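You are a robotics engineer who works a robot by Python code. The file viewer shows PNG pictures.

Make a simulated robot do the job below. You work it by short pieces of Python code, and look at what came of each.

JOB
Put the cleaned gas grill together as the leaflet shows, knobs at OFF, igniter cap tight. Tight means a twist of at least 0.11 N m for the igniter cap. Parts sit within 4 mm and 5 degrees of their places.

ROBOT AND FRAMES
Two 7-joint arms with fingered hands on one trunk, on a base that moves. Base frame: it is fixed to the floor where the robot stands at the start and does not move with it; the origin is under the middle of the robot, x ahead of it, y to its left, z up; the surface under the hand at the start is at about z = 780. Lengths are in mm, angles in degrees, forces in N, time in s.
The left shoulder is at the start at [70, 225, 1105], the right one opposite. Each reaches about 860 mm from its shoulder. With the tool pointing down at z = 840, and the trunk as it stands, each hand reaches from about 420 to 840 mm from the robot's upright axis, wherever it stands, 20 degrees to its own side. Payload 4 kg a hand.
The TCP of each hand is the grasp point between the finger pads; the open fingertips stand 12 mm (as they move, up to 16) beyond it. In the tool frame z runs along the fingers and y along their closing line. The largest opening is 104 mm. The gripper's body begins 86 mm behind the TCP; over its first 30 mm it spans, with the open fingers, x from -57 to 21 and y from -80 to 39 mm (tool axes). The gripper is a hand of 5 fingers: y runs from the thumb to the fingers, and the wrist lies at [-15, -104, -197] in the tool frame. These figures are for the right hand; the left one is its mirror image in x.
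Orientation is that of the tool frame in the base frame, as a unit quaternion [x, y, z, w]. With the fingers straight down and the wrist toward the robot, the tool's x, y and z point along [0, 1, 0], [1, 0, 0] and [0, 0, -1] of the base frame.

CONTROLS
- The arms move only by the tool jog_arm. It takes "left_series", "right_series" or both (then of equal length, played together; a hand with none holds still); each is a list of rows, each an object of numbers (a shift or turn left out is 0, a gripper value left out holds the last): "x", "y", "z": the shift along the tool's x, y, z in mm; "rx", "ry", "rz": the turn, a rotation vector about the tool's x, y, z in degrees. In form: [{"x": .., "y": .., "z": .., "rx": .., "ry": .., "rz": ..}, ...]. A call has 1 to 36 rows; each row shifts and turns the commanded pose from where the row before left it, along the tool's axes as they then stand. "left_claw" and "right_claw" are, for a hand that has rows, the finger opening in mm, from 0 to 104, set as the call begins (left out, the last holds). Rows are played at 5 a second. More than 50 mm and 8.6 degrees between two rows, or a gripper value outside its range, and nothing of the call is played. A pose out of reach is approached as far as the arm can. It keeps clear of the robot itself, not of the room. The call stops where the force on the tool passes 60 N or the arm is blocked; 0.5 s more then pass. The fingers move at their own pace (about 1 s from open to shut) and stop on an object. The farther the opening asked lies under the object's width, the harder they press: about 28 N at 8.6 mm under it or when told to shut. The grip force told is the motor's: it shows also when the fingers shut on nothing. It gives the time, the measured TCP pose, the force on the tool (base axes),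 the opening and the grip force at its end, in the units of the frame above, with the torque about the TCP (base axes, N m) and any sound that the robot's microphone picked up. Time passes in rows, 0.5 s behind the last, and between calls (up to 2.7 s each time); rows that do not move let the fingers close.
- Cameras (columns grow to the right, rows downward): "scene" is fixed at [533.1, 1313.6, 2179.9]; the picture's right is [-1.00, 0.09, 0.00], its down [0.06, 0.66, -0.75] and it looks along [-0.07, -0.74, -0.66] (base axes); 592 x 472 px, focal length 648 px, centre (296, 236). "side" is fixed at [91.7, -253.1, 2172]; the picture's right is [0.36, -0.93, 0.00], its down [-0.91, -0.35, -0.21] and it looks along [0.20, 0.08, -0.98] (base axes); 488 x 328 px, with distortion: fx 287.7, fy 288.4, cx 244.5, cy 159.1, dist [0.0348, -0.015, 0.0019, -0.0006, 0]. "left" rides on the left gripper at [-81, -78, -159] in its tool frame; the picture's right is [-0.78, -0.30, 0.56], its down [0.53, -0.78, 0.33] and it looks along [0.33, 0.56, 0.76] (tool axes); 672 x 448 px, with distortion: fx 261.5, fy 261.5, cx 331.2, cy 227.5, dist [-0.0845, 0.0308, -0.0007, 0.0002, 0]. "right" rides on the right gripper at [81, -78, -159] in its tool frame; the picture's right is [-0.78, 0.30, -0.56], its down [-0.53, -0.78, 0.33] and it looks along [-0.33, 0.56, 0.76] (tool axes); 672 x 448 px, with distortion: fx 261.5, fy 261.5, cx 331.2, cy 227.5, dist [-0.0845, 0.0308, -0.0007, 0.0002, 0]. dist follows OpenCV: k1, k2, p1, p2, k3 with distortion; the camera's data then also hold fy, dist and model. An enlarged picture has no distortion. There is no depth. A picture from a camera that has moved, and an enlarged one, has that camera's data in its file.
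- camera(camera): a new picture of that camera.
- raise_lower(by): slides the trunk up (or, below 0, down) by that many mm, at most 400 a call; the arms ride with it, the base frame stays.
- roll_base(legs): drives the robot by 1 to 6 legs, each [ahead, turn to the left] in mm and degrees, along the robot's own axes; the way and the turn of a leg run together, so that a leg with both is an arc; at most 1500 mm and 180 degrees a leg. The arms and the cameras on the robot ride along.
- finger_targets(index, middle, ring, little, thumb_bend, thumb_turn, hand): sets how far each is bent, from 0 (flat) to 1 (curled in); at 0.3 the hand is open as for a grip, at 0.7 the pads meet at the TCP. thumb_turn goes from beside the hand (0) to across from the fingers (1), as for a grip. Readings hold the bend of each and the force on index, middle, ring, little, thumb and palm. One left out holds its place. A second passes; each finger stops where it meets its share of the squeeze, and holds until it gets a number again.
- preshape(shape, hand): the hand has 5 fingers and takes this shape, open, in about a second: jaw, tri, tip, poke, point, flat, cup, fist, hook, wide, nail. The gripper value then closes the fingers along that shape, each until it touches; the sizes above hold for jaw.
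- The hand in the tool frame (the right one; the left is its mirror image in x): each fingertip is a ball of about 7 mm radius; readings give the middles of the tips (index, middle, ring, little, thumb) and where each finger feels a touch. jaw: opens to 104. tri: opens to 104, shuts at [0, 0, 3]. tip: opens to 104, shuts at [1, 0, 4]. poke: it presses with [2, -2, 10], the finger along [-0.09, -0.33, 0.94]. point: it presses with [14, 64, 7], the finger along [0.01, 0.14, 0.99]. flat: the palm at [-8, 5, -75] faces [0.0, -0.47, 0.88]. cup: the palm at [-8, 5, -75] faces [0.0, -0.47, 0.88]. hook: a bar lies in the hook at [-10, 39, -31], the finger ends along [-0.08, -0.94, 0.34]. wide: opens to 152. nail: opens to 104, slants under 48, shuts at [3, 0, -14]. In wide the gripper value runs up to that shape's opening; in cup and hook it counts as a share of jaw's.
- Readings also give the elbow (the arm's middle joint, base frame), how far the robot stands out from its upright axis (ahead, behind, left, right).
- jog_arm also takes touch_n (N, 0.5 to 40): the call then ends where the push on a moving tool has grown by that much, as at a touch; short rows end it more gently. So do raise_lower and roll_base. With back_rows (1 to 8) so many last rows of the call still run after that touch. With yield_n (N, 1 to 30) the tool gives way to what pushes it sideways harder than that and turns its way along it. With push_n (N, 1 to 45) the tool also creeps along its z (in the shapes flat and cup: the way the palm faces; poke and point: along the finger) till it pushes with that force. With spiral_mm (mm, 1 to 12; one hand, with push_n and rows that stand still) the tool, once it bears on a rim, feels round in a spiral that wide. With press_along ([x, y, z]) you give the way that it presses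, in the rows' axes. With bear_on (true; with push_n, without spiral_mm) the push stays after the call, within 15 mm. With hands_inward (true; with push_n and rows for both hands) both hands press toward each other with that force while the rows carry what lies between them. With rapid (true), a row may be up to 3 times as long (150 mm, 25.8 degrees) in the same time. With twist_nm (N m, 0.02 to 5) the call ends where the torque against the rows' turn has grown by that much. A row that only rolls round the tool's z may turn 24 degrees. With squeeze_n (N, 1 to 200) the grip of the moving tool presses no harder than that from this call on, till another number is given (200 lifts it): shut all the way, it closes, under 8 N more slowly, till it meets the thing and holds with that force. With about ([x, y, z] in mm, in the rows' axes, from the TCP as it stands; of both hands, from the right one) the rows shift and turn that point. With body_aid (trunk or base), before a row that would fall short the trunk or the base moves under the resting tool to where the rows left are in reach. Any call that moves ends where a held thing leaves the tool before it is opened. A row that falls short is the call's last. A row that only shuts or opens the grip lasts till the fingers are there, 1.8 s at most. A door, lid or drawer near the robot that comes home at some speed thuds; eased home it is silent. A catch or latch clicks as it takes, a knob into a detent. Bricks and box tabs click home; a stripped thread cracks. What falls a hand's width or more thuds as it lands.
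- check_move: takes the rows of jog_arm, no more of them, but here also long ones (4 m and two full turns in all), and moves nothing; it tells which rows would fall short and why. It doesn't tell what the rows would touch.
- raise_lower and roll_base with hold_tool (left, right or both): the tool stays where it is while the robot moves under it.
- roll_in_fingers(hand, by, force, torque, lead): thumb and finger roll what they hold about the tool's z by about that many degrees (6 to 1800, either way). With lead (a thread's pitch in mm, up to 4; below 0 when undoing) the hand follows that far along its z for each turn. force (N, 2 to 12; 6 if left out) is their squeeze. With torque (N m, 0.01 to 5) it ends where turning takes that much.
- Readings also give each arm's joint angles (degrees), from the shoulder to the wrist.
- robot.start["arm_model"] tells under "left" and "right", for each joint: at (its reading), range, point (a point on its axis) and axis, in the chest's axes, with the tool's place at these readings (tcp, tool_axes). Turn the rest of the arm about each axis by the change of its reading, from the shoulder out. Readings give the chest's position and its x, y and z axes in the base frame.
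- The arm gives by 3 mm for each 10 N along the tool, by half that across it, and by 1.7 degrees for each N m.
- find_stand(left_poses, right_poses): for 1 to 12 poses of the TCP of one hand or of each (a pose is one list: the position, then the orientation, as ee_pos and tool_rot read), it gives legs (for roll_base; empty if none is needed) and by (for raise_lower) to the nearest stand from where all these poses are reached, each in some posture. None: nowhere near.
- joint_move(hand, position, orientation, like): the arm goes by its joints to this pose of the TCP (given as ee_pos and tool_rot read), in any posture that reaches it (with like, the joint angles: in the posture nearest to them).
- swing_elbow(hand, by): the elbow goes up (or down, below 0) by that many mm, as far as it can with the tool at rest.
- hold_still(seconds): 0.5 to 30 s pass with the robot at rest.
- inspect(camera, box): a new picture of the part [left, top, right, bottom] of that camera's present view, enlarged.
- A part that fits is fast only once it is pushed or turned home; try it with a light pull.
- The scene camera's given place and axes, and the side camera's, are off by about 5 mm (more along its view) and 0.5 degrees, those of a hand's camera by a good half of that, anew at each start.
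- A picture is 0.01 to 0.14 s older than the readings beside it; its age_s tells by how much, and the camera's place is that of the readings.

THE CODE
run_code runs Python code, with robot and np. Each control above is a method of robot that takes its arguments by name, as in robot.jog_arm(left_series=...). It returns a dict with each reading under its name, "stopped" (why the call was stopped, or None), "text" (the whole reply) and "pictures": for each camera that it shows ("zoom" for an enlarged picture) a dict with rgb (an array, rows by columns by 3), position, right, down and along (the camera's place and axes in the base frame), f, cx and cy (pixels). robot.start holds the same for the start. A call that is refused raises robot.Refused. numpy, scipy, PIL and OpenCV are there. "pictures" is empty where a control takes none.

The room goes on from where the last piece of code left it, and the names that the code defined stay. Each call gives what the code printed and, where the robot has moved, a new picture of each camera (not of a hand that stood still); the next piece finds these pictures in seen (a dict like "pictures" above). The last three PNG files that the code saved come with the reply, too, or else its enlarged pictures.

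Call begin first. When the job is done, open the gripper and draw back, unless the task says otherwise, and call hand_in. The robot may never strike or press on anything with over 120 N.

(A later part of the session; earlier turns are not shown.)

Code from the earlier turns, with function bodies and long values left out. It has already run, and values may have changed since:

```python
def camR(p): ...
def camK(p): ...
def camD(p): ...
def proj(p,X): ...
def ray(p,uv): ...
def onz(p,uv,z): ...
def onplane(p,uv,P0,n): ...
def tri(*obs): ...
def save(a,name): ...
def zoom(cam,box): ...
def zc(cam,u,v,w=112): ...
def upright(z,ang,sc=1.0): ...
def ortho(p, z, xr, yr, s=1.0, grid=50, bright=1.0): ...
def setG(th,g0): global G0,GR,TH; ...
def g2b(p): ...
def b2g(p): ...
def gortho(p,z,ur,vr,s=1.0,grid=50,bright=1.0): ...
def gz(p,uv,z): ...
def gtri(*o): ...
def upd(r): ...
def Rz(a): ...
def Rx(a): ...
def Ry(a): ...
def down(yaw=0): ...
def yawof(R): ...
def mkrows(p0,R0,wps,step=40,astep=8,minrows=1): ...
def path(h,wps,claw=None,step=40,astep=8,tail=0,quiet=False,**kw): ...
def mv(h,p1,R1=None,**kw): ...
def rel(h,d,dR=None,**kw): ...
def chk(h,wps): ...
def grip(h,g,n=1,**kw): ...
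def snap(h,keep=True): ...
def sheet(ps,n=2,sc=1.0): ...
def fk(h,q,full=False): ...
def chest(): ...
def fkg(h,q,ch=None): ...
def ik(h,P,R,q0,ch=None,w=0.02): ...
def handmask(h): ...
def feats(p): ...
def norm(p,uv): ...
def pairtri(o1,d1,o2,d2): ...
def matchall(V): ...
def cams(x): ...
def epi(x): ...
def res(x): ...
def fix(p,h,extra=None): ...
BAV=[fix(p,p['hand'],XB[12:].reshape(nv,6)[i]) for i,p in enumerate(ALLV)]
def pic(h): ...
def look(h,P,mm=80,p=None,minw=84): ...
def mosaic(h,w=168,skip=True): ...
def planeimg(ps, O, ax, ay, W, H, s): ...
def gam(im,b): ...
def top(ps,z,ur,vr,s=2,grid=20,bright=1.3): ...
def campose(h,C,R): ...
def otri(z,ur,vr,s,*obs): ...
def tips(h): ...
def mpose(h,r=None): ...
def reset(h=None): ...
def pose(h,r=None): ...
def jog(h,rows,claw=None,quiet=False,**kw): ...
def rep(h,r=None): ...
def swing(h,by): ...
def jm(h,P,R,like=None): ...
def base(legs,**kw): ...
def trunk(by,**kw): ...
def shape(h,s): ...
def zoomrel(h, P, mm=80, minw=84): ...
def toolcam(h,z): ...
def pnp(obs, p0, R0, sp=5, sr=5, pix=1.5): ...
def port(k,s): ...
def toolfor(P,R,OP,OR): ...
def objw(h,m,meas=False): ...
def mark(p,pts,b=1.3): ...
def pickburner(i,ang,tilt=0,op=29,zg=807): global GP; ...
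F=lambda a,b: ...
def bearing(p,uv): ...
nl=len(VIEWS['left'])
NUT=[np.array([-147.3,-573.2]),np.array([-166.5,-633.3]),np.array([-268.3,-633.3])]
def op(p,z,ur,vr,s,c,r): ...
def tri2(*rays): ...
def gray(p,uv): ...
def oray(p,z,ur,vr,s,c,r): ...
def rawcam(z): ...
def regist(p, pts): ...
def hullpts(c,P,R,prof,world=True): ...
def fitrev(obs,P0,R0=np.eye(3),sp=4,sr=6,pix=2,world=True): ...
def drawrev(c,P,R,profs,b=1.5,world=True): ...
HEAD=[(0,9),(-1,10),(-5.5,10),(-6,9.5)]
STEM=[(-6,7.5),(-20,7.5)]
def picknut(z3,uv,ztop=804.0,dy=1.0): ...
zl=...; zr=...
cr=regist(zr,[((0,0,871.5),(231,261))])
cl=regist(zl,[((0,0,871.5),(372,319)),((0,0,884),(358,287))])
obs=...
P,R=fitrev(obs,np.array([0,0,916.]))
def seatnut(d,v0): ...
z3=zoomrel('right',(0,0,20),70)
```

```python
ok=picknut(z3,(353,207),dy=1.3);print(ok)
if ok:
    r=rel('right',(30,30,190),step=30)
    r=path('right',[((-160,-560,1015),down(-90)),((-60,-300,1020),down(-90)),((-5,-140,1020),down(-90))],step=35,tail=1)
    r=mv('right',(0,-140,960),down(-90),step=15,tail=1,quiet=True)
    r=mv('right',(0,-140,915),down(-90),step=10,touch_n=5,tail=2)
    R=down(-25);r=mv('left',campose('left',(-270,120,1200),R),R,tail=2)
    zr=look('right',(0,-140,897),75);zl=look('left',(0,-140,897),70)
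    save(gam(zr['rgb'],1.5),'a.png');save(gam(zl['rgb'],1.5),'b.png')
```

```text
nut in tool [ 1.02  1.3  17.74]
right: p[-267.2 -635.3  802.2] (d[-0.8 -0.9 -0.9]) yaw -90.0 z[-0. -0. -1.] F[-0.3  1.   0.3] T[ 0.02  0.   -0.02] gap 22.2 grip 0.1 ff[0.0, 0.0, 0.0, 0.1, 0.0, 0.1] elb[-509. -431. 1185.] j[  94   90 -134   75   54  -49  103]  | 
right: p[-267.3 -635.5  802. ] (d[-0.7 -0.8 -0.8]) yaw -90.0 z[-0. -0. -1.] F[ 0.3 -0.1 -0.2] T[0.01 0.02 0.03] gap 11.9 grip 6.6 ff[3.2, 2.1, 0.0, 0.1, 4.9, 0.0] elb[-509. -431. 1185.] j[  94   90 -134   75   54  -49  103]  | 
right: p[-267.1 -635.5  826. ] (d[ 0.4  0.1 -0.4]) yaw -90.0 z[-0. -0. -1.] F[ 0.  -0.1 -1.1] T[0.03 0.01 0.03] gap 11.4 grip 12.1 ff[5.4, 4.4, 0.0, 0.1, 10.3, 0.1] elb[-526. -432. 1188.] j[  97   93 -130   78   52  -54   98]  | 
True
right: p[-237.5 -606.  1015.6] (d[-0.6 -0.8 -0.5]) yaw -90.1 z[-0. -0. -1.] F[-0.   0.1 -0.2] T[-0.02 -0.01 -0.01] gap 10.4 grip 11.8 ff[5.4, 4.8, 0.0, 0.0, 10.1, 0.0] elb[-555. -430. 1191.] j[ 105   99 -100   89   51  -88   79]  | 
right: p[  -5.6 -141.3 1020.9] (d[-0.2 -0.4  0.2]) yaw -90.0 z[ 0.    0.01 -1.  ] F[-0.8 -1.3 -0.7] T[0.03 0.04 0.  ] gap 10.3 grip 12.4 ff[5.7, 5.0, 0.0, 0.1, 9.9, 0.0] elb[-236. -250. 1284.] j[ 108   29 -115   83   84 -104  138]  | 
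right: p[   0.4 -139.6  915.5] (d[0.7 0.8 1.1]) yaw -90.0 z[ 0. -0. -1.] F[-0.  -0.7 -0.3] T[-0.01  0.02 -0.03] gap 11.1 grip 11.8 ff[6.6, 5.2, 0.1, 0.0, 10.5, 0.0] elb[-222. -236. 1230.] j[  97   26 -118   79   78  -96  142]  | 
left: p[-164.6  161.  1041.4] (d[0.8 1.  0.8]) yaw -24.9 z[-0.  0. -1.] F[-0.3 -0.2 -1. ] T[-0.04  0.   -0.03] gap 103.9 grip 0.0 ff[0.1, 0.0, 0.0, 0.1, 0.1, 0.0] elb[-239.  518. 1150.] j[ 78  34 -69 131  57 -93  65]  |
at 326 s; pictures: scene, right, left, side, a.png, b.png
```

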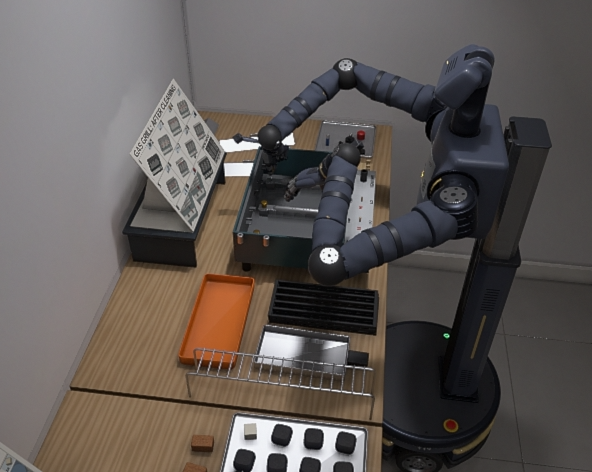

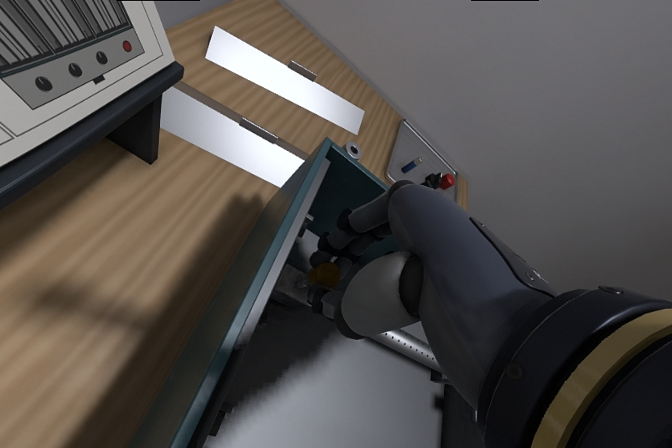

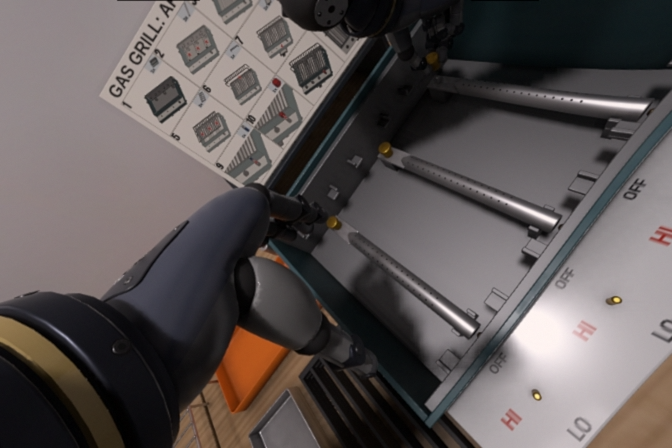

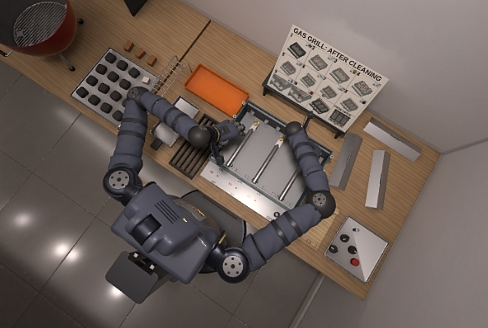

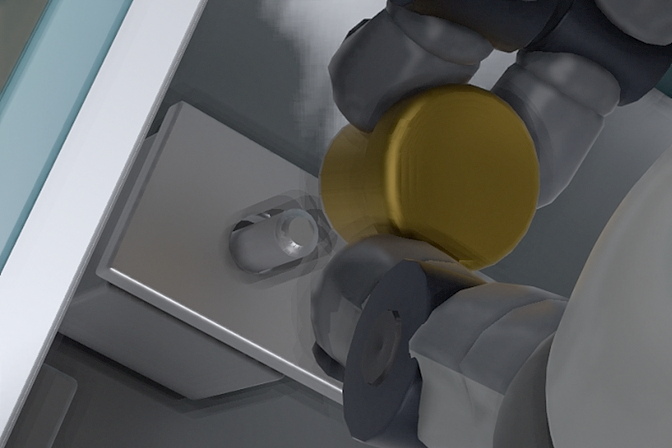

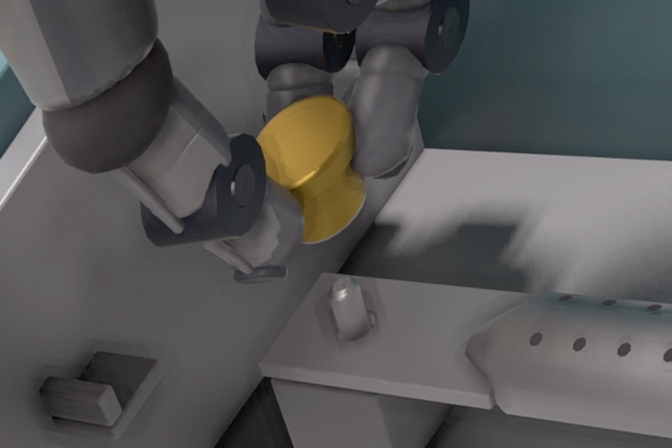

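```python
cr=regist(zr,[((0,-140,871.5),(252,246)),((0,-140,884),(299,232))]);cl=regist(zl,[((0,-140,871.5),(353,324)),((0,-140,884),(344,286))])
obs=[(cl,STEM,[(362,180),(366,196),(358,216),(340,234),(318,242),(304,243)]),(cl,HEAD,[(258,138),(275,115),(300,99),(325,96),(345,105),(353,130)]),
     (cr,STEM,[(319,185),(323,160),(335,137),(350,124),(322,210),(333,230),(347,243)]),(cr,HEAD,[(400,102),(430,88),(460,84),(490,91),(520,118),(537,160),(539,195),(528,230),(500,262)])]
P,R=fitrev(obs,np.array([0,-140,920.]));print('bottom',P+R@[0,0,-20])
save(sheet([drawrev(cr,P,R,[HEAD,STEM]),drawrev(cl,P,R,[HEAD,STEM])]),'a.png')
```

```text
cam shift [ 0.3  1.8 -0.8] spread [0.06 0.2  0.01]
cam shift [-1.3 -0.6 -0.6] spread [0.5  0.36 0.66]
fit [  -0.37 -138.86  920.88] tilt [-10.   -1.2] rms px 1.6 sd [0.16 0.16 0.16 0.66 0.72]
bottom [   0.06 -142.34  901.19]
at 326 s; pictures: a.png
```

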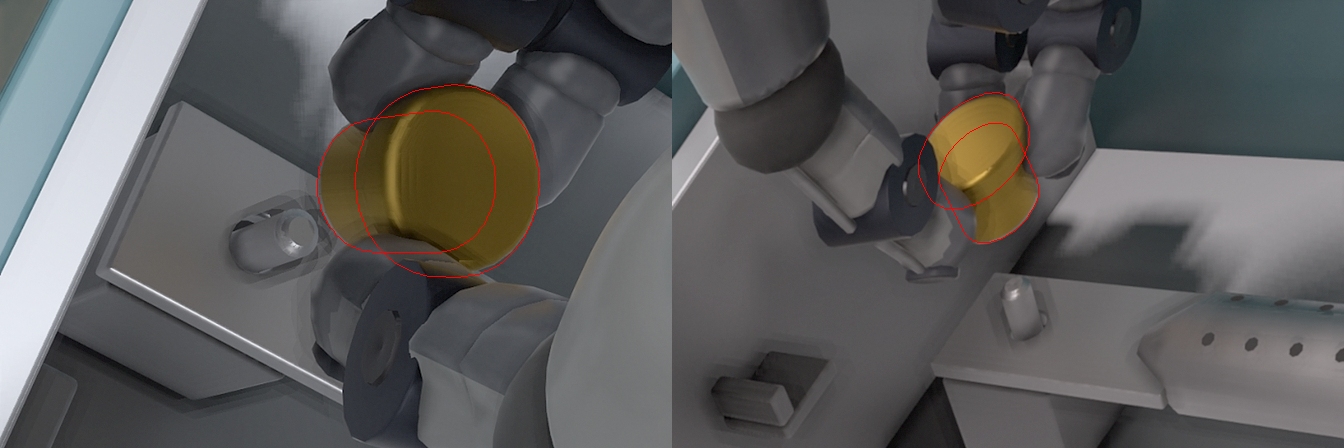

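```python
B=P+R@[0,0,-20];p,Rt=pose('right');dR=R.T
r=mv('right',np.array([0,-140,894.])+dR@(p-B),dR@Rt,astep=3,step=3,tail=2)
zr=look('right',(0,-140,897),75);zl=look('left',(0,-140,897),70)
save(gam(zr['rgb'],1.5),'a.png');save(gam(zl['rgb'],1.5),'b.png')
```

```text
right: p[   0.6 -140.   908.9] (d[-0.1 -0.4  0.9]) yaw -90.2 z[-0.02  0.17 -0.98] F[ 0.   0.3 -0.3] T[-0.04  0.06  0.  ] gap 11.2 grip 11.9 ff[8.5, 7.5, 0.0, 0.0, 10.0, 0.0] elb[-234. -258. 1230.] j[  97   31 -116   79   83  -90  137]  |
at 328 s; pictures: scene, right, side, a.png, b.png
```

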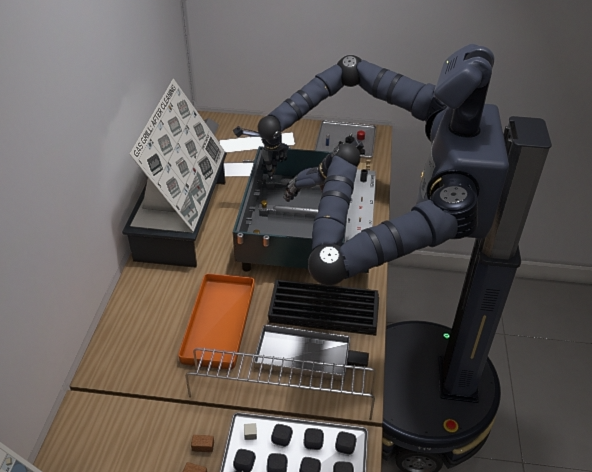

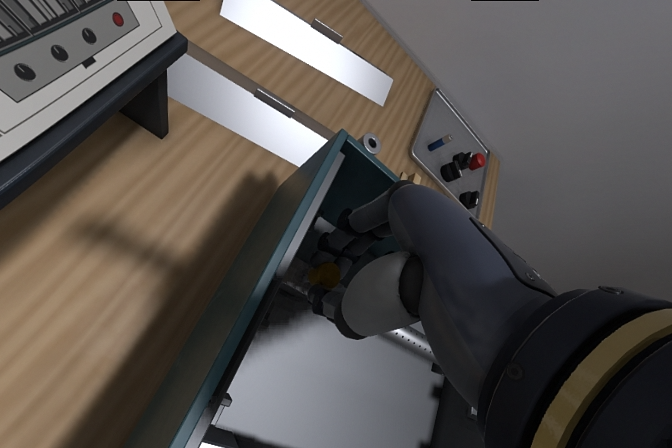

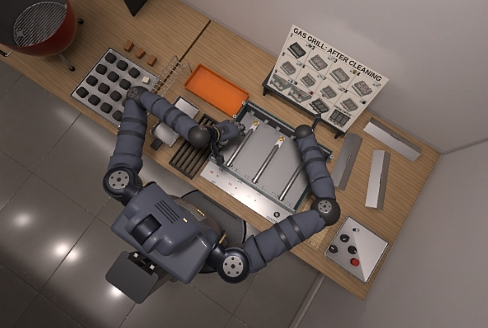

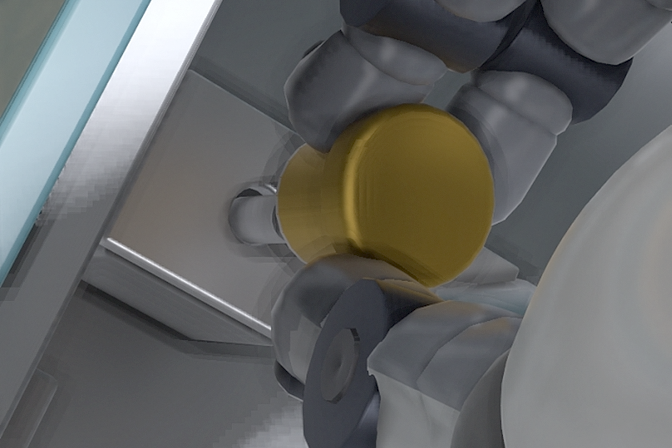

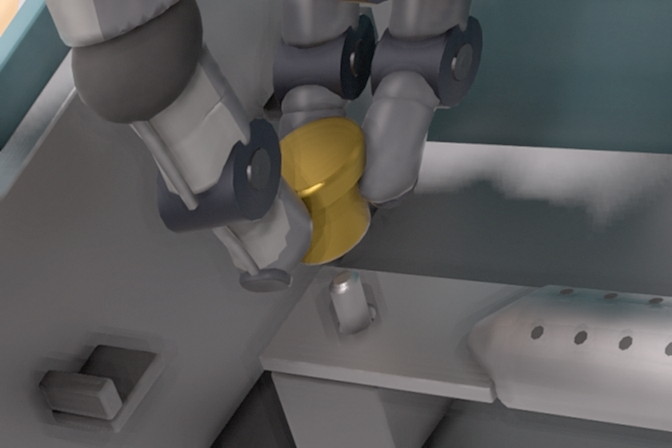

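```python
cr=regist(zr,[((0,-140,871.5),(252,219))]);cl=regist(zl,[((0,-140,871.5),(354,318)),((0,-140,884),(345,279))])
obs=[(cl,STEM,[(366,200),(370,218),(362,240),(344,257),(322,265),(305,264)]),(cl,HEAD,[(281,140),(295,128),(315,119),(335,117),(355,124),(366,148)]),
     (cr,STEM,[(277,203),(280,180),(292,156),(305,144),(280,227),(291,249),(305,262)]),(cr,HEAD,[(355,122),(385,107),(415,103),(445,110),(475,137),(492,178),(494,213),(483,248),(455,280)])]
P,R=fitrev(obs,np.array([0,-140,914.]));B=P+R@[0,0,-20];print('bottom',B)
save(sheet([drawrev(cr,P,R,[HEAD,STEM]),drawrev(cl,P,R,[HEAD,STEM])]),'b.png')
d=np.array([0,-140])-B[:2]
rel('right',(d[0],d[1],-5),step=3,tail=1,quiet=True)
r=rel('right',(0,0,-21),step=1.5,touch_n=5,tail=1)
zr=look('right',(0,-140,885),75);zl=look('left',(0,-140,885),70)
save(gam(sheet([zr,zl]),1.5),'a.png')
```

```text
cam shift [ 0.1  1.3 -0.3] spread [0. 0. 0.]
cam shift [-1.  -0.4 -0.5] spread [0.48 0.3  0.59]
fit [   0.47 -141.14  913.69] tilt [ 0.1 -0.4] rms px 1.4 sd [0.19 0.17 0.17 0.73 0.79]
bottom [   0.61 -141.12  893.69]
right: p[   0.6 -139.9  885.7] (d[0. 0. 0.]) yaw -90.2 z[-0.02  0.17 -0.99] F[0.6 0.9 1.1] T[-0.03  0.01 -0.02] gap 11.1 grip 12.1 ff[9.2, 7.7, 0.0, 0.1, 10.4, 0.0] elb[-232. -255. 1214.] j[  95   30 -117   78   81  -88  138] | STOP: stopped in row 14 (right hand): the force on the tool changed by as much as was asked; the commanded pose now lies on the row's line, as far along as the tool got | heard: snap ; stopped in row 14 (right hand): the force on the tool changed by as much as was asked; the commanded pose now lies on the row's line, as far along as the tool got
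at 332 s; pictures: scene, right, side, b.png, a.png
```

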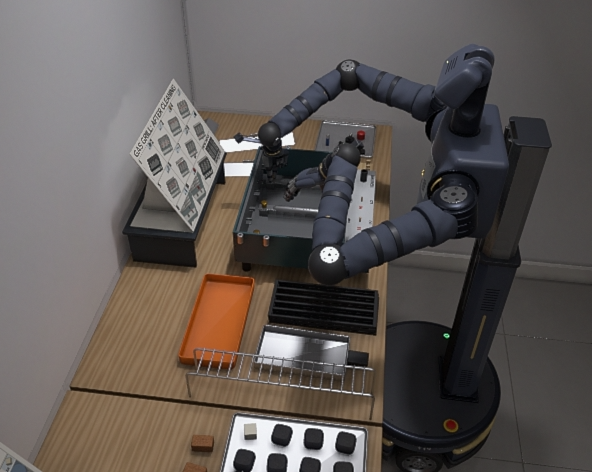

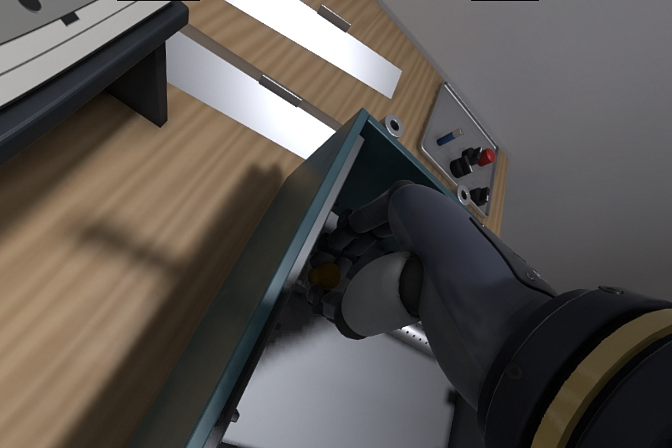

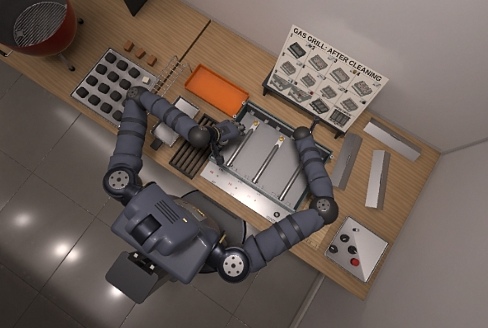

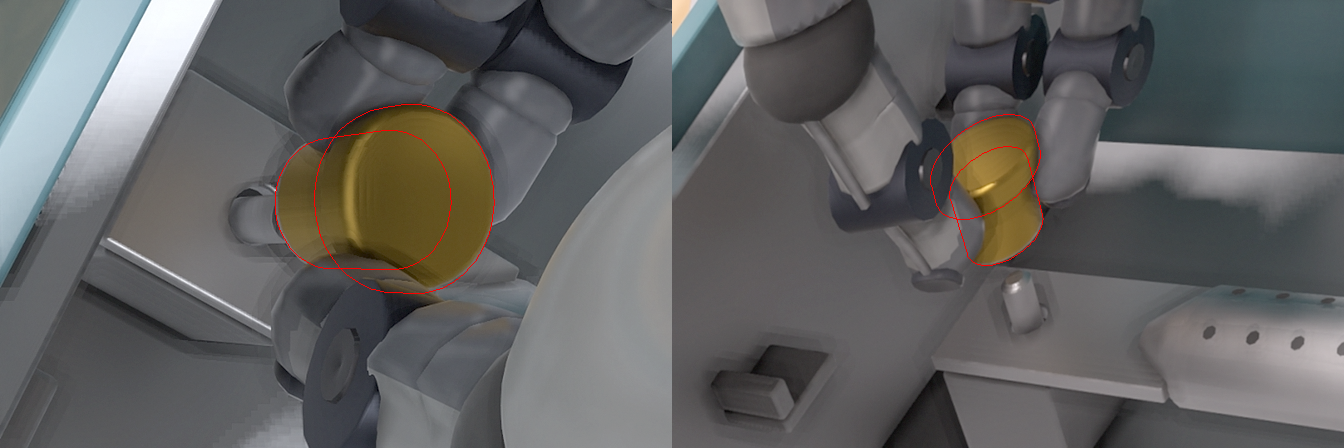

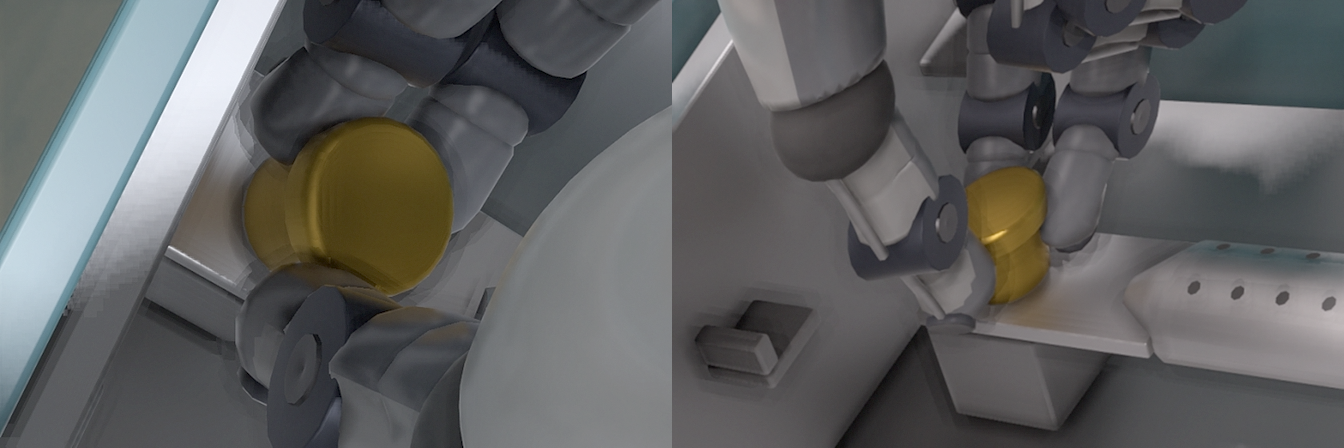

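```python
def wrows(h,d,n=1):
    s=pose(h)[1].T@np.array(d,float)/n;return [dict(x=float(s[0]),y=float(s[1]),z=float(s[2]))]*n
def tdir(h,d): return [float(x) for x in pose(h)[1].T@np.array(d,float)]
r=jog('right',wrows('right',(0,0,-3),4)+[{'x':0}]*3)
r=jog('right',wrows('right',(0,0,5.5),6)+[{'x':0}]*4)
r=jog('right',wrows('right',(0,0,-1.5)),quiet=True)
r=grip('right',25,n=3,quiet=True)
r=rel('right',(0,0,30),step=10,quiet=True)
r=mv('right',(-10,-140,1030),down(-90),step=25,quiet=True)
r=mv('left',(-180,400,1100),down(0),quiet=True)
r=mv('right',(-60,-350,1060),down(0),step=35)
R=down(10);r=mv('right',campose('right',(-30,-330,1200),R),R,tail=3,claw=5);ME=mosaic('right');PE=pic('right')
R=down(10);r=mv('right',campose('right',(-110,-500,1200),R),R,tail=3);MF=mosaic('right');PF=pic('right')
save(top(ME,800,(-80,420),(-700,-200),2,20),'a.png');save(top(MF,800,(-80,420),(-700,-200),2,20),'b.png')
```

```text
right: p[   0.6 -139.9  884.1] (d[-0.  -0.   1.4]) yaw -90.2 z[-0.02  0.17 -0.99] F[ 2.8 -2.1  4. ] T[-0.07  0.01 -0.01] gap 11.2 grip 12.5 ff[9.5, 7.8, 0.0, 0.0, 10.3, 0.1] elb[-230. -255. 1216.] j[  94   30 -117   78   81  -88  138]  | 
right: p[   0.6 -139.8  888.9] (d[ 0.1  0.2 -1.3]) yaw -90.2 z[-0.02  0.17 -0.99] F[ 3.2  0.5 -2.1] T[-0.03 -0.03  0.  ] gap 11.2 grip 12.1 ff[9.6, 6.2, 0.0, 0.0, 10.2, 0.0] elb[-227. -256. 1213.] j[  95   30 -116   78   81  -88  138]  | 
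right: p[ -59.2 -350.1 1060.6] (d[ 1.  -0.1  0.8]) yaw 0.0 z[ 0.  0. -1.] F[0.  0.9 0.1] T[ 0.04 -0.    0.  ] gap 25.9 grip 0.1 ff[0.0, 0.1, 0.0, 0.1, 0.0, 0.1] elb[-466. -427. 1229.] j[ 121   82 -114   98   85  -60   17]  | 
right: p[  60.3 -396.7 1040.3] (d[-0.9 -0.7 -1.1]) yaw 10.0 z[-0.  0. -1.] F[ 0.2  0.1 -0.1] T[-0.03  0.   -0.03] gap 5.9 grip 0.0 ff[0.0, 0.0, 0.0, 0.1, 0.1, 0.1] elb[-347. -380. 1246.] j[ 107   59 -113   56  114  -52  -21]  | 
right: p[ -19.  -565.6 1040.7] (d[ 0.2  0.8 -0.3]) yaw 10.0 z[-0.  0. -1.] F[0.  0.  0.5] T[ 0.   -0.01 -0.03] gap 5.9 grip 0.0 ff[0.1, 0.0, 0.0, 0.0, 0.0, 0.0] elb[-319. -363. 1220.] j[  97   55 -104   10  130  -73  -60]  |
at 348 s; pictures: scene, right, left, side, a.png, b.png
```

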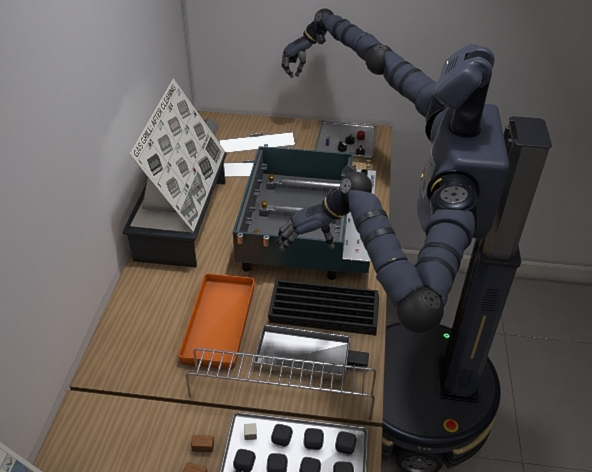

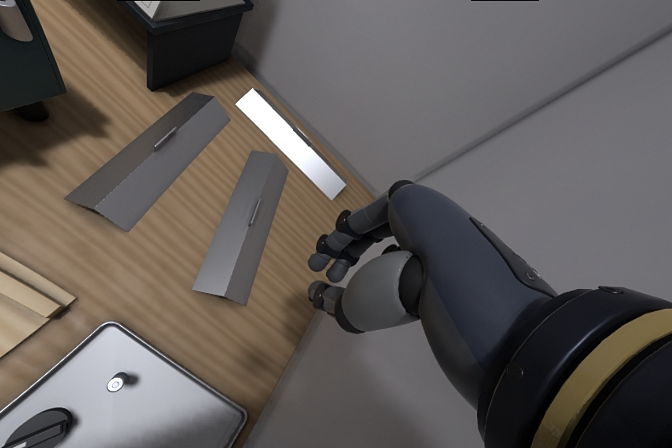

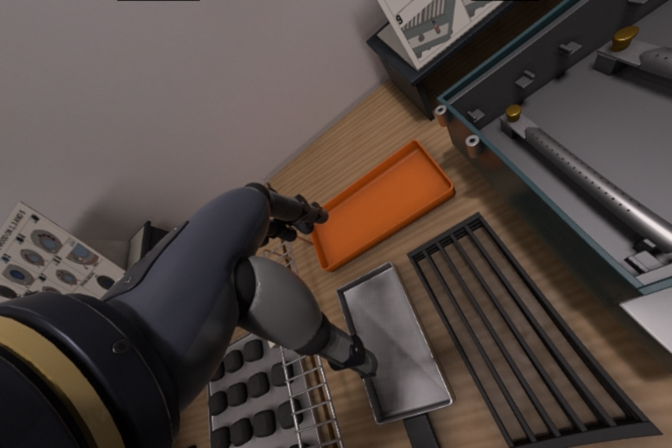

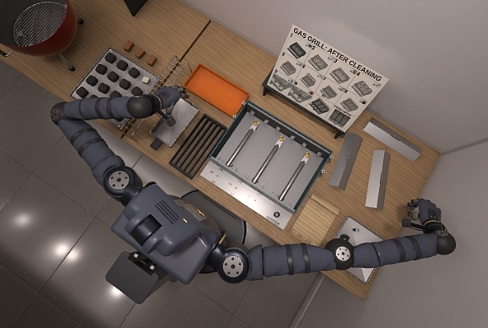

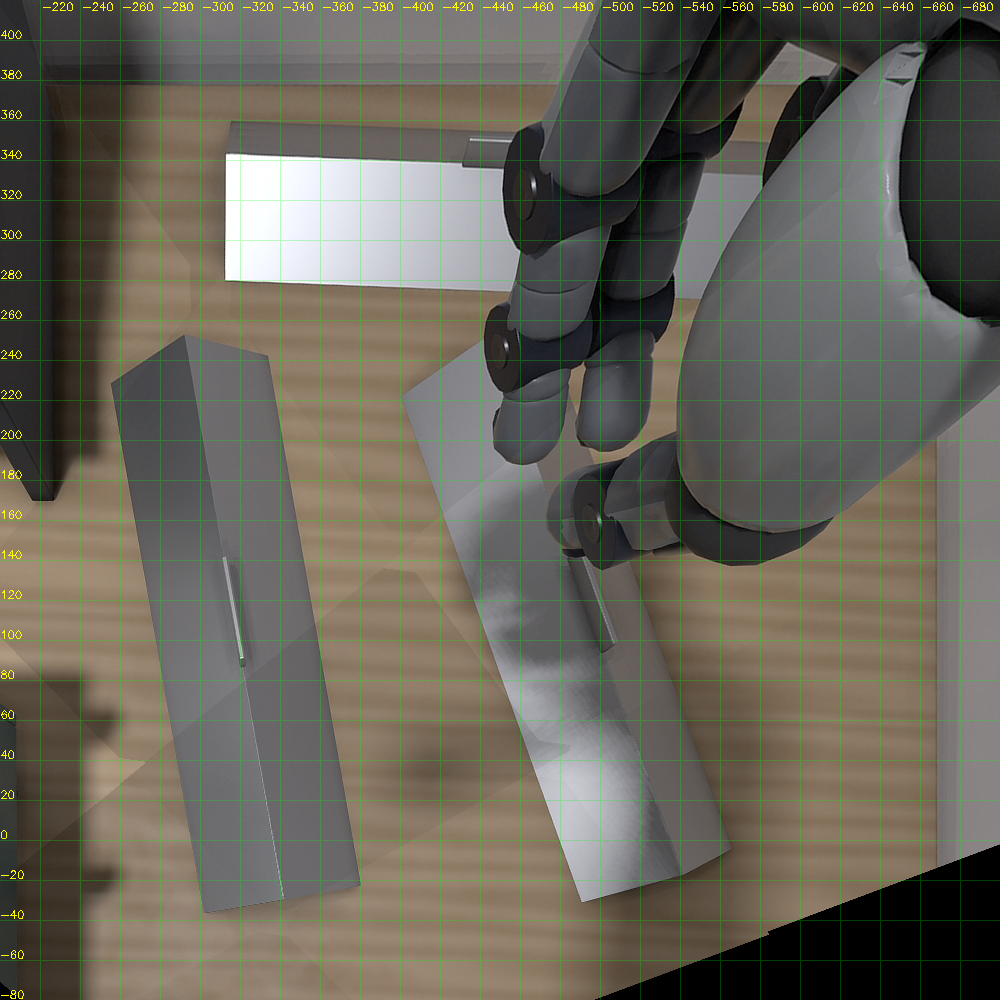

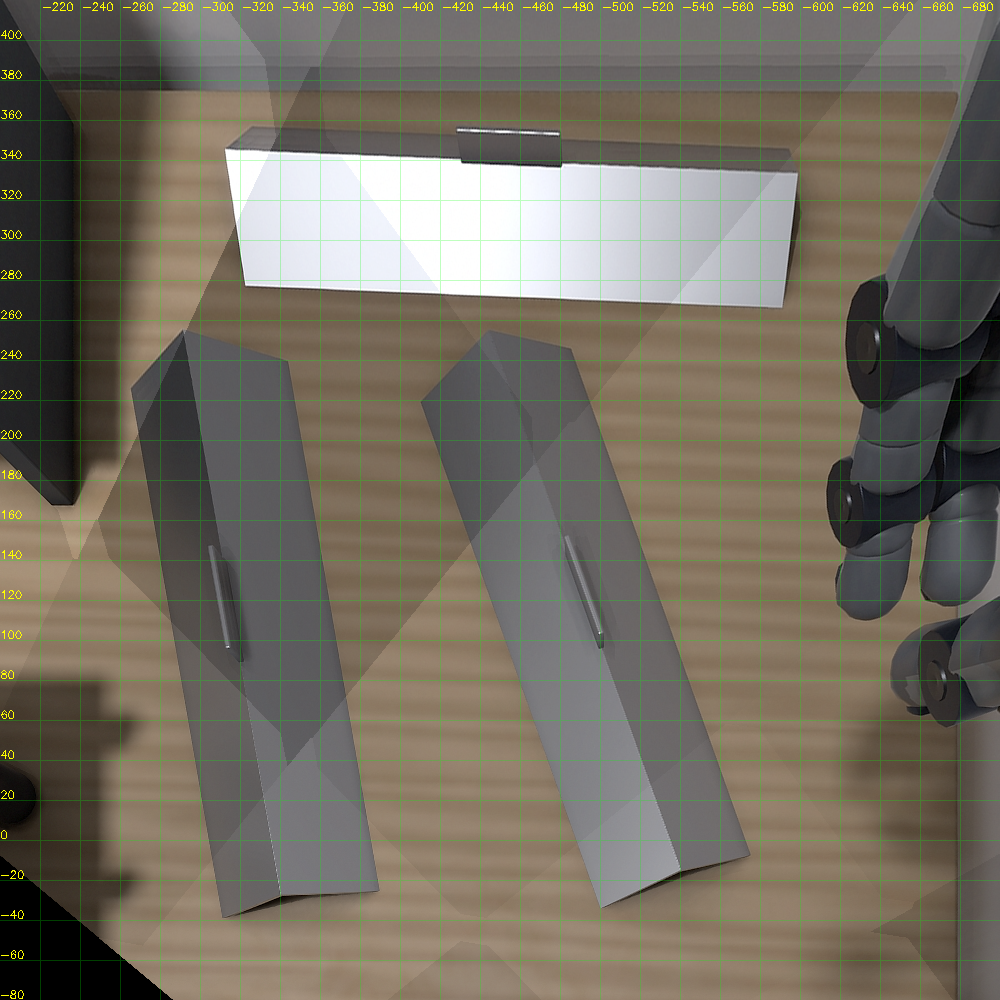

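```python
F=lambda a,b:otri(800,(-80,420),(-700,-200),2,(ME,a),(MF,b))
T={}
for n,a,b in [('1 FL',(204,913),(223,917)),('1 FR',(360,885),(379,891)),('1 RL',(111,383),(131,388)),('1 RR',(268,356),(288,361)),('1 ridgeF',(283,899),(281,896)),('1 ridgeR',(185,335),(184,331)),('1 finF',(242,659),(228,647)),('1 finR',(224,557),(210,546)),
 ('2 FL',(582,902),(601,908)),('2 FR',(731,850),(750,855)),('2 RL',(402,397),(421,402)),('2 ridgeF',(683,874),(681,871)),('2 finF',(614,643),(600,633)),
 ('3 FL',(225,280),(245,285)),('3 RL',(231,121),(251,127)),('3 ridgeL',(226,154),(226,149)),('3 finL',(471,139),(457,128))]:
    T[n]=F(a,b)[0];print(n,F(a,b))
def onzg(p,ur,vr,s,c,r,z0,z):
    o,d=oray(p,z0,ur,vr,s,c,r);return (o+d*(z-o[2])/d[2]).round(1)
for n,c,z in[('2 RR',(571,349),781),('2 ridgeR',(489,331),803),('3 FR',(783,307),781),('3 ridgeR',(797,172),803),('3 finR',(559,132),817)]: print(n,onzg(MF,(-80,420),(-700,-200),2,*c,800,z))
```

```text
1 FL (array([ -35.9, -301. ,  778.8]), [1.2, 1.2])
1 FR (array([ -21.6, -383. ,  777.7]), [0.7, 0.7])
1 RL (array([ 245. , -251.2,  775.9]), [0.9, 0.9])
1 RR (array([ 259.1, -334.5,  776.1]), [0.9, 0.9])
1 ridgeF (array([ -29.1, -341.6,  803.3]), [0.5, 0.5])
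1 ridgeR (array([ 252. , -292.9,  801.8]), [0.7, 0.7])
1 finF (array([  86.4, -321.9,  817.7]), [1.2, 1.2])
1 finR (array([ 135.2, -313.2,  817.2]), [0.9, 0.9])
2 FL (array([ -30.6, -500.2,  777.9]), [0.7, 0.7])
2 FR (array([  -3. , -578.5,  778.7]), [0.9, 0.9])
2 RL (array([ 236.3, -405.3,  777.6]), [0.7, 0.7])
2 ridgeF (array([ -16.7, -540. ,  803.4]), [0.5, 0.5])
2 finF (array([  93.7, -499.8,  817.3]), [0.7, 0.7])
3 FL (array([ 299.6, -311.7,  775.8]), [0.8, 0.8])
3 RL (array([ 384.1, -314.7,  775.4]), [0.6, 0.6])
3 ridgeL (array([ 343.5, -313.3,  800.7]), [0.9, 0.9])
3 finL (array([ 335.5, -431.4,  816.9]), [0.7, 0.7])
2 RR [ 262.2 -484.8  781. ]
2 ridgeR [ 251.8 -444.9  803. ]
3 FR [ 284.2 -595.8  781. ]
3 ridgeR [ 330.7 -597.8  803. ]
3 finR [ 334.5 -480.4  817. ]
at 348 s; pictures: none, as the robot has not moved
```

```python
Rv=BAV[nl:]
print('leaflet low right',gtri((Rv[0],(289,107)),(Rv[1],(359,171)),(Rv[7],(319,157))))
print('leaflet top right',gtri((Rv[1],(475,59)),(Rv[7],(461,37)),(Rv[2],(555,211))))
def mkch(u,v,hd,z): return np.array([u,v,z],float),Rz(hd)
def tryik(h,ch,poses,q0):
    for P,yw in poses:
        R=down(yw) if np.isscalar(yw) else yw
        q,e,el=ik(h,np.array(P,float),R,q0,ch);print(P,yw if np.isscalar(yw) else '',q.round(0),'err %.1f'%e,'elb',el.round(0))
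ch=mkch(-555,-235,38,1150)
tryik('right',ch,[((111,-317,814),100),((111,-317,1040),100),((117,-492,814),110),((117,-492,1000),110),((335,-456,814),-2),((335,-456,900),-2),((-103,140,927),90),((-103,140,1040),90),((-103,0,927),90),((-103,-140,927),90),((-103,-140,1040),90),((-103,-140,927),-90),((-103,140,927),-90)],[75,45,-70,70,90,-70,-30])
save(gam(zoom('scene',[370,60,560,330])['rgb'],1.4),'a.png')
```

```text
leaflet low right (array([ 160.  , -224.49,  922.1 ]), [1.8, 1.4, 2.9])
leaflet top right (array([ 323.31, -226.43, 1174.38]), [1.4, 0.4, 1.0])
(111, -317, 814) 100 [ 52.  78. -69.  77. 124. -61. -79.] err 0.0 elb [-107. -575. 1103.]
(111, -317, 1040) 100 [ 78.  80. -60.  80. 117. -89. -58.] err 0.0 elb [-105. -578. 1145.]
(117, -492, 814) 110 [  51.   84.  -74.   54.  137.  -81. -113.] err 0.0 elb [-124. -597. 1119.]
(117, -492, 1000) 110 [  77.   89.  -67.   61.  122. -103.  -93.] err 0.0 elb [-139. -614. 1152.]
(335, -456, 814) -2 [ 63.  64. -72.  40.  75. -41.  20.] err 0.0 elb [ -70. -508. 1082.]
(335, -456, 900) -2 [ 71.  69. -70.  47.  71. -52.  22.] err 0.0 elb [ -74. -528. 1114.]
(-103, 140, 927) 90 [ 74.  23. -72.  88.  68. -64.  10.] err 0.0 elb [ -57. -269. 1071.]
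(-103, 140, 1040) 90 [ 87.  22. -70.  86.  79. -72.  11.] err 0.0 elb [ -51. -257. 1141.]
(-103, 0, 927) 90 [ 68.  46. -68. 114.  71. -65.  13.] err 0.0 elb [ -44. -407. 1067.]
(-103, -140, 927) 90 [ 67.  75. -70. 131.  82. -55.   4.] err 0.0 elb [ -90. -555. 1115.]
(-103, -140, 1040) 90 [ 81.  72. -61. 129.  97. -70.   6.] err 0.0 elb [ -79. -540. 1141.]
(-103, -140, 927) -90 [ 128.   14. -147.  102.  133.  -84.  172.] err 26.8 elb [-108. -262. 1334.]
(-103, 140, 927) -90 [  93.  -23. -123.   18.  114. -115.  164.] err 14.2 elb [-216.  -72. 1157.]
at 348 s; pictures: a.png
```

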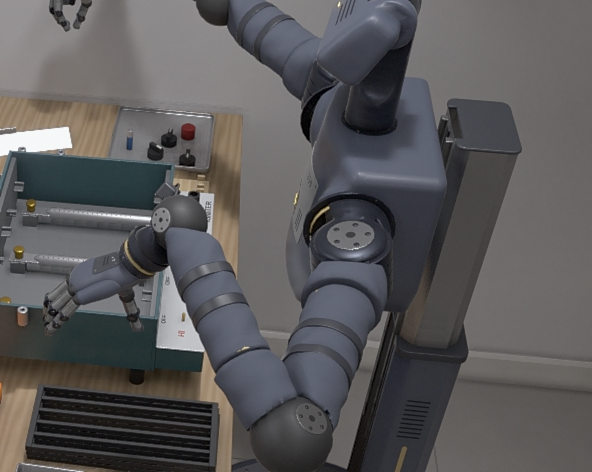

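```python
r=mv('right',(-120,-150,1130),down(20),step=35)
r=mv('left',(-200,430,1150),down(0))
c,C=chest();hd=np.degrees(np.arctan2(C[1,0],C[0,0]));d=np.array([-535,-190])-c[:2]
h1=np.degrees(np.arctan2(-d[1],-d[0]));print(hd,h1,np.linalg.norm(d))
r=base([[0,float(h1-hd)]])
```

```text
right: p[-121.1 -150.1 1130.3] (d[-0.4 -0.   0.1]) yaw 20.1 z[-0. -0. -1.] F[-0.5  0.2  0.1] T[-0.01  0.03 -0.02] gap 5.9 grip 0.0 ff[0.1, 0.0, 0.1, 0.0, 0.1, 0.1] elb[-429. -411. 1263.] j[ 125   73 -105  121   91  -68   30]  | 
left: p[-200.4  430.4 1150.4] (d[-0.7  0.6  0.6]) yaw -0.0 z[-0.  0. -1.] F[ 0.   0.  -0.1] T[-0.04 -0.02 -0.01] gap 103.9 grip 0.0 ff[0.0, 0.0, 0.1, 0.1, 0.0, 0.0] elb[-465.  678. 1209.] j[ 84  83 -48 136  86 -93  51]  | 
-0.3421406028659712 100.33916213823315 318.6478556837505
chest [-592.  124. 1201.] heading 101.9 None
at 357 s; pictures: scene, right, left, side
```

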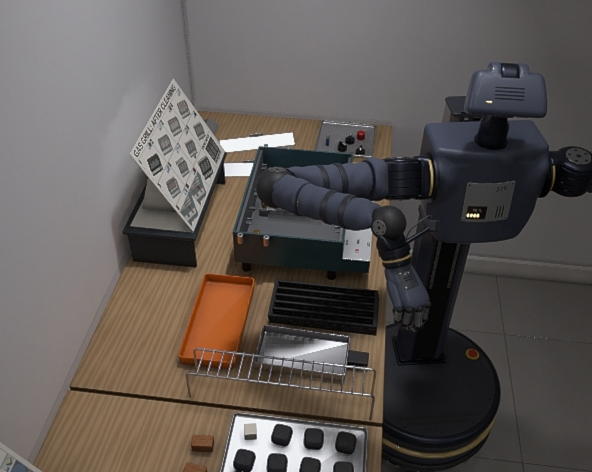

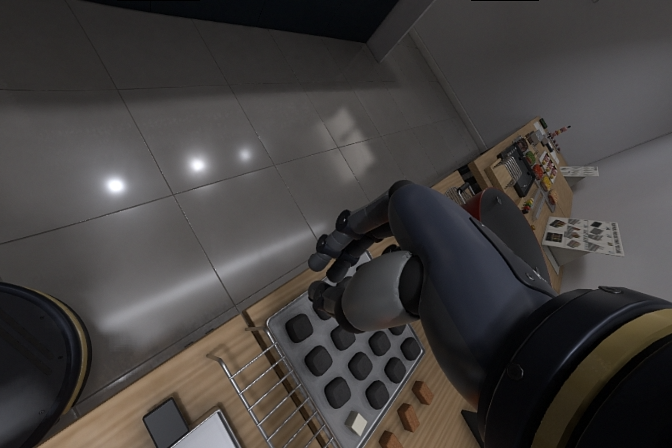

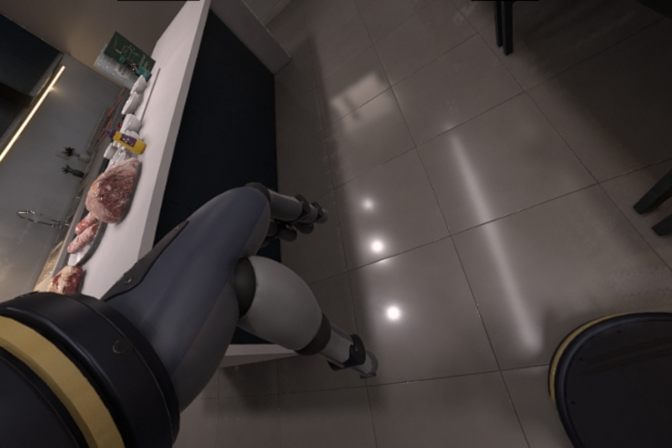

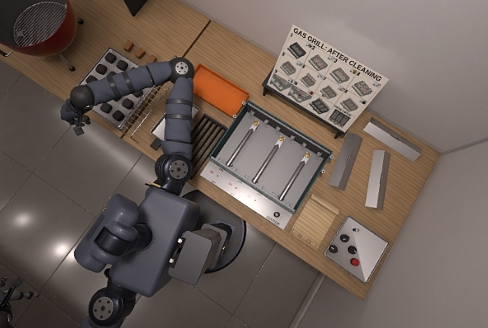

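```python
p=pic('left')
for uv in[(275,75),(278,170),(503,52),(637,210),(662,235)]: print(uv,gz(p,uv,0).round(0))
print('counter top corner',gz(p,(225,355),900).round(0))
r=base([[-318,0]])
c,C=chest();hd=np.degrees(np.arctan2(C[1,0],C[0,0]))
r=base([[0,float(45-hd)]]);rep('right');rep('left')
```

```text
(275, 75) [-2104.  3432.     0.]
(278, 170) [-2102.  1963.     0.]
(503, 52) [-343. 1812.    0.]
(637, 210) [-338.  726.    0.]
(662, 235) [-333.  620.    0.]
counter top corner [-1457.   436.   900.]
chest [-526. -189. 1204.] heading 101.9 None
chest [-527. -188. 1203.] heading 45.2 None
right: p[  -1.2  -42.2 1131.2] (d[0. 0. 0.]) yaw 65.5 z[-0. -0. -1.] F[ 0.7 -1.   0.2] T[ 0.02 -0.01  0.01] gap 5.9 grip 0.1 ff[0.1, 0.0, 0.0, 0.0, 0.0, 0.1] elb[ -31. -450. 1262.] j[ 125   73 -105  121   91  -68   30]  | 
left: p[-473.2  308.6 1151.4] (d[0. 0. 0.]) yaw 45.4 z[-0.  0. -1.] F[0.  0.7 0. ] T[ 0.01  0.02 -0.02] gap 103.9 grip 0.0 ff[0.0, 0.0, 0.1, 0.0, 0.0, 0.0] elb[-832.  289. 1210.] j[ 84  83 -48 136  86 -93  51]  |
at 363 s; pictures: scene, right, left, side
```

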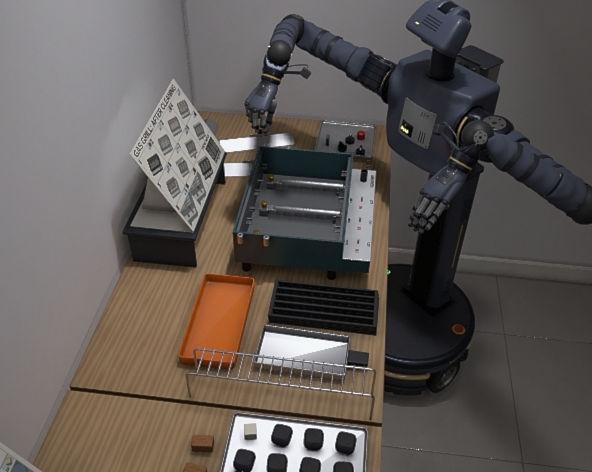

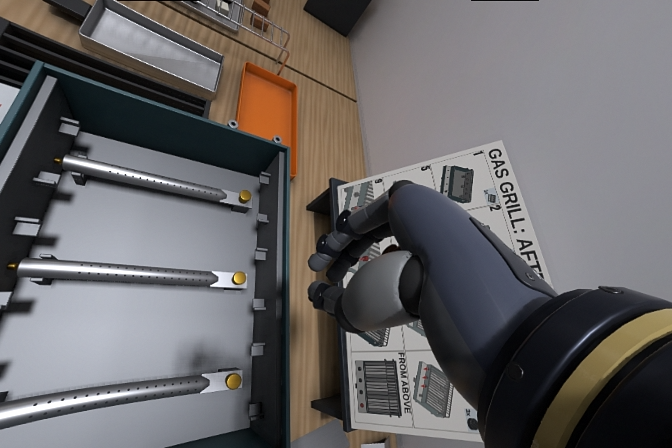

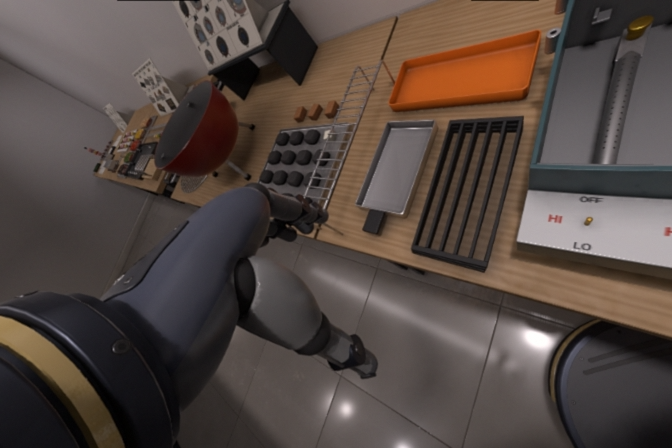

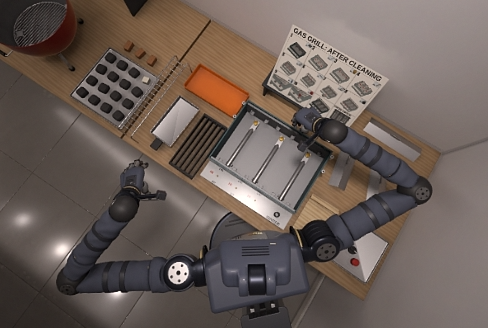

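```python
R=down(70);r=mv('right',campose('right',(-100,-200,1260),R),R,tail=3);MA=mosaic('right');PA=pic('right')
r=mv('right',campose('right',(-110,40,1260),R),R,tail=3);MB=mosaic('right');PB=pic('right')
save(top(MA,945,(-290,80),(-260,260),2.4,20),'a.png');save(top(MB,945,(-290,80),(-260,260),2.4,20),'b.png')
```

```text
right: p[   3.6 -155.4 1101.2] (d[ 0.7 -0.8  0.1]) yaw 70.1 z[ 0.  0. -1.] F[0.2 0.6 0.2] T[0.02 0.04 0.02] gap 5.9 grip 0.0 ff[0.0, 0.0, 0.1, 0.1, 0.1, 0.1] elb[ -95. -540. 1186.] j[ 124   97 -102  128   96  -74    8]  | 
right: p[  -7.9   84.8 1100.3] (d[-0.6 -0.6 -0.6]) yaw 70.1 z[-0. -0. -1.] F[ 0.4 -0.7  0.7] T[ 0.01  0.04 -0.01] gap 5.9 grip 0.0 ff[0.1, 0.0, 0.0, 0.0, 0.1, 0.1] elb[   2. -329. 1294.] j[ 116   52 -106  108   86  -58   35]  |
at 367 s; pictures: scene, right, side, a.png, b.png
```

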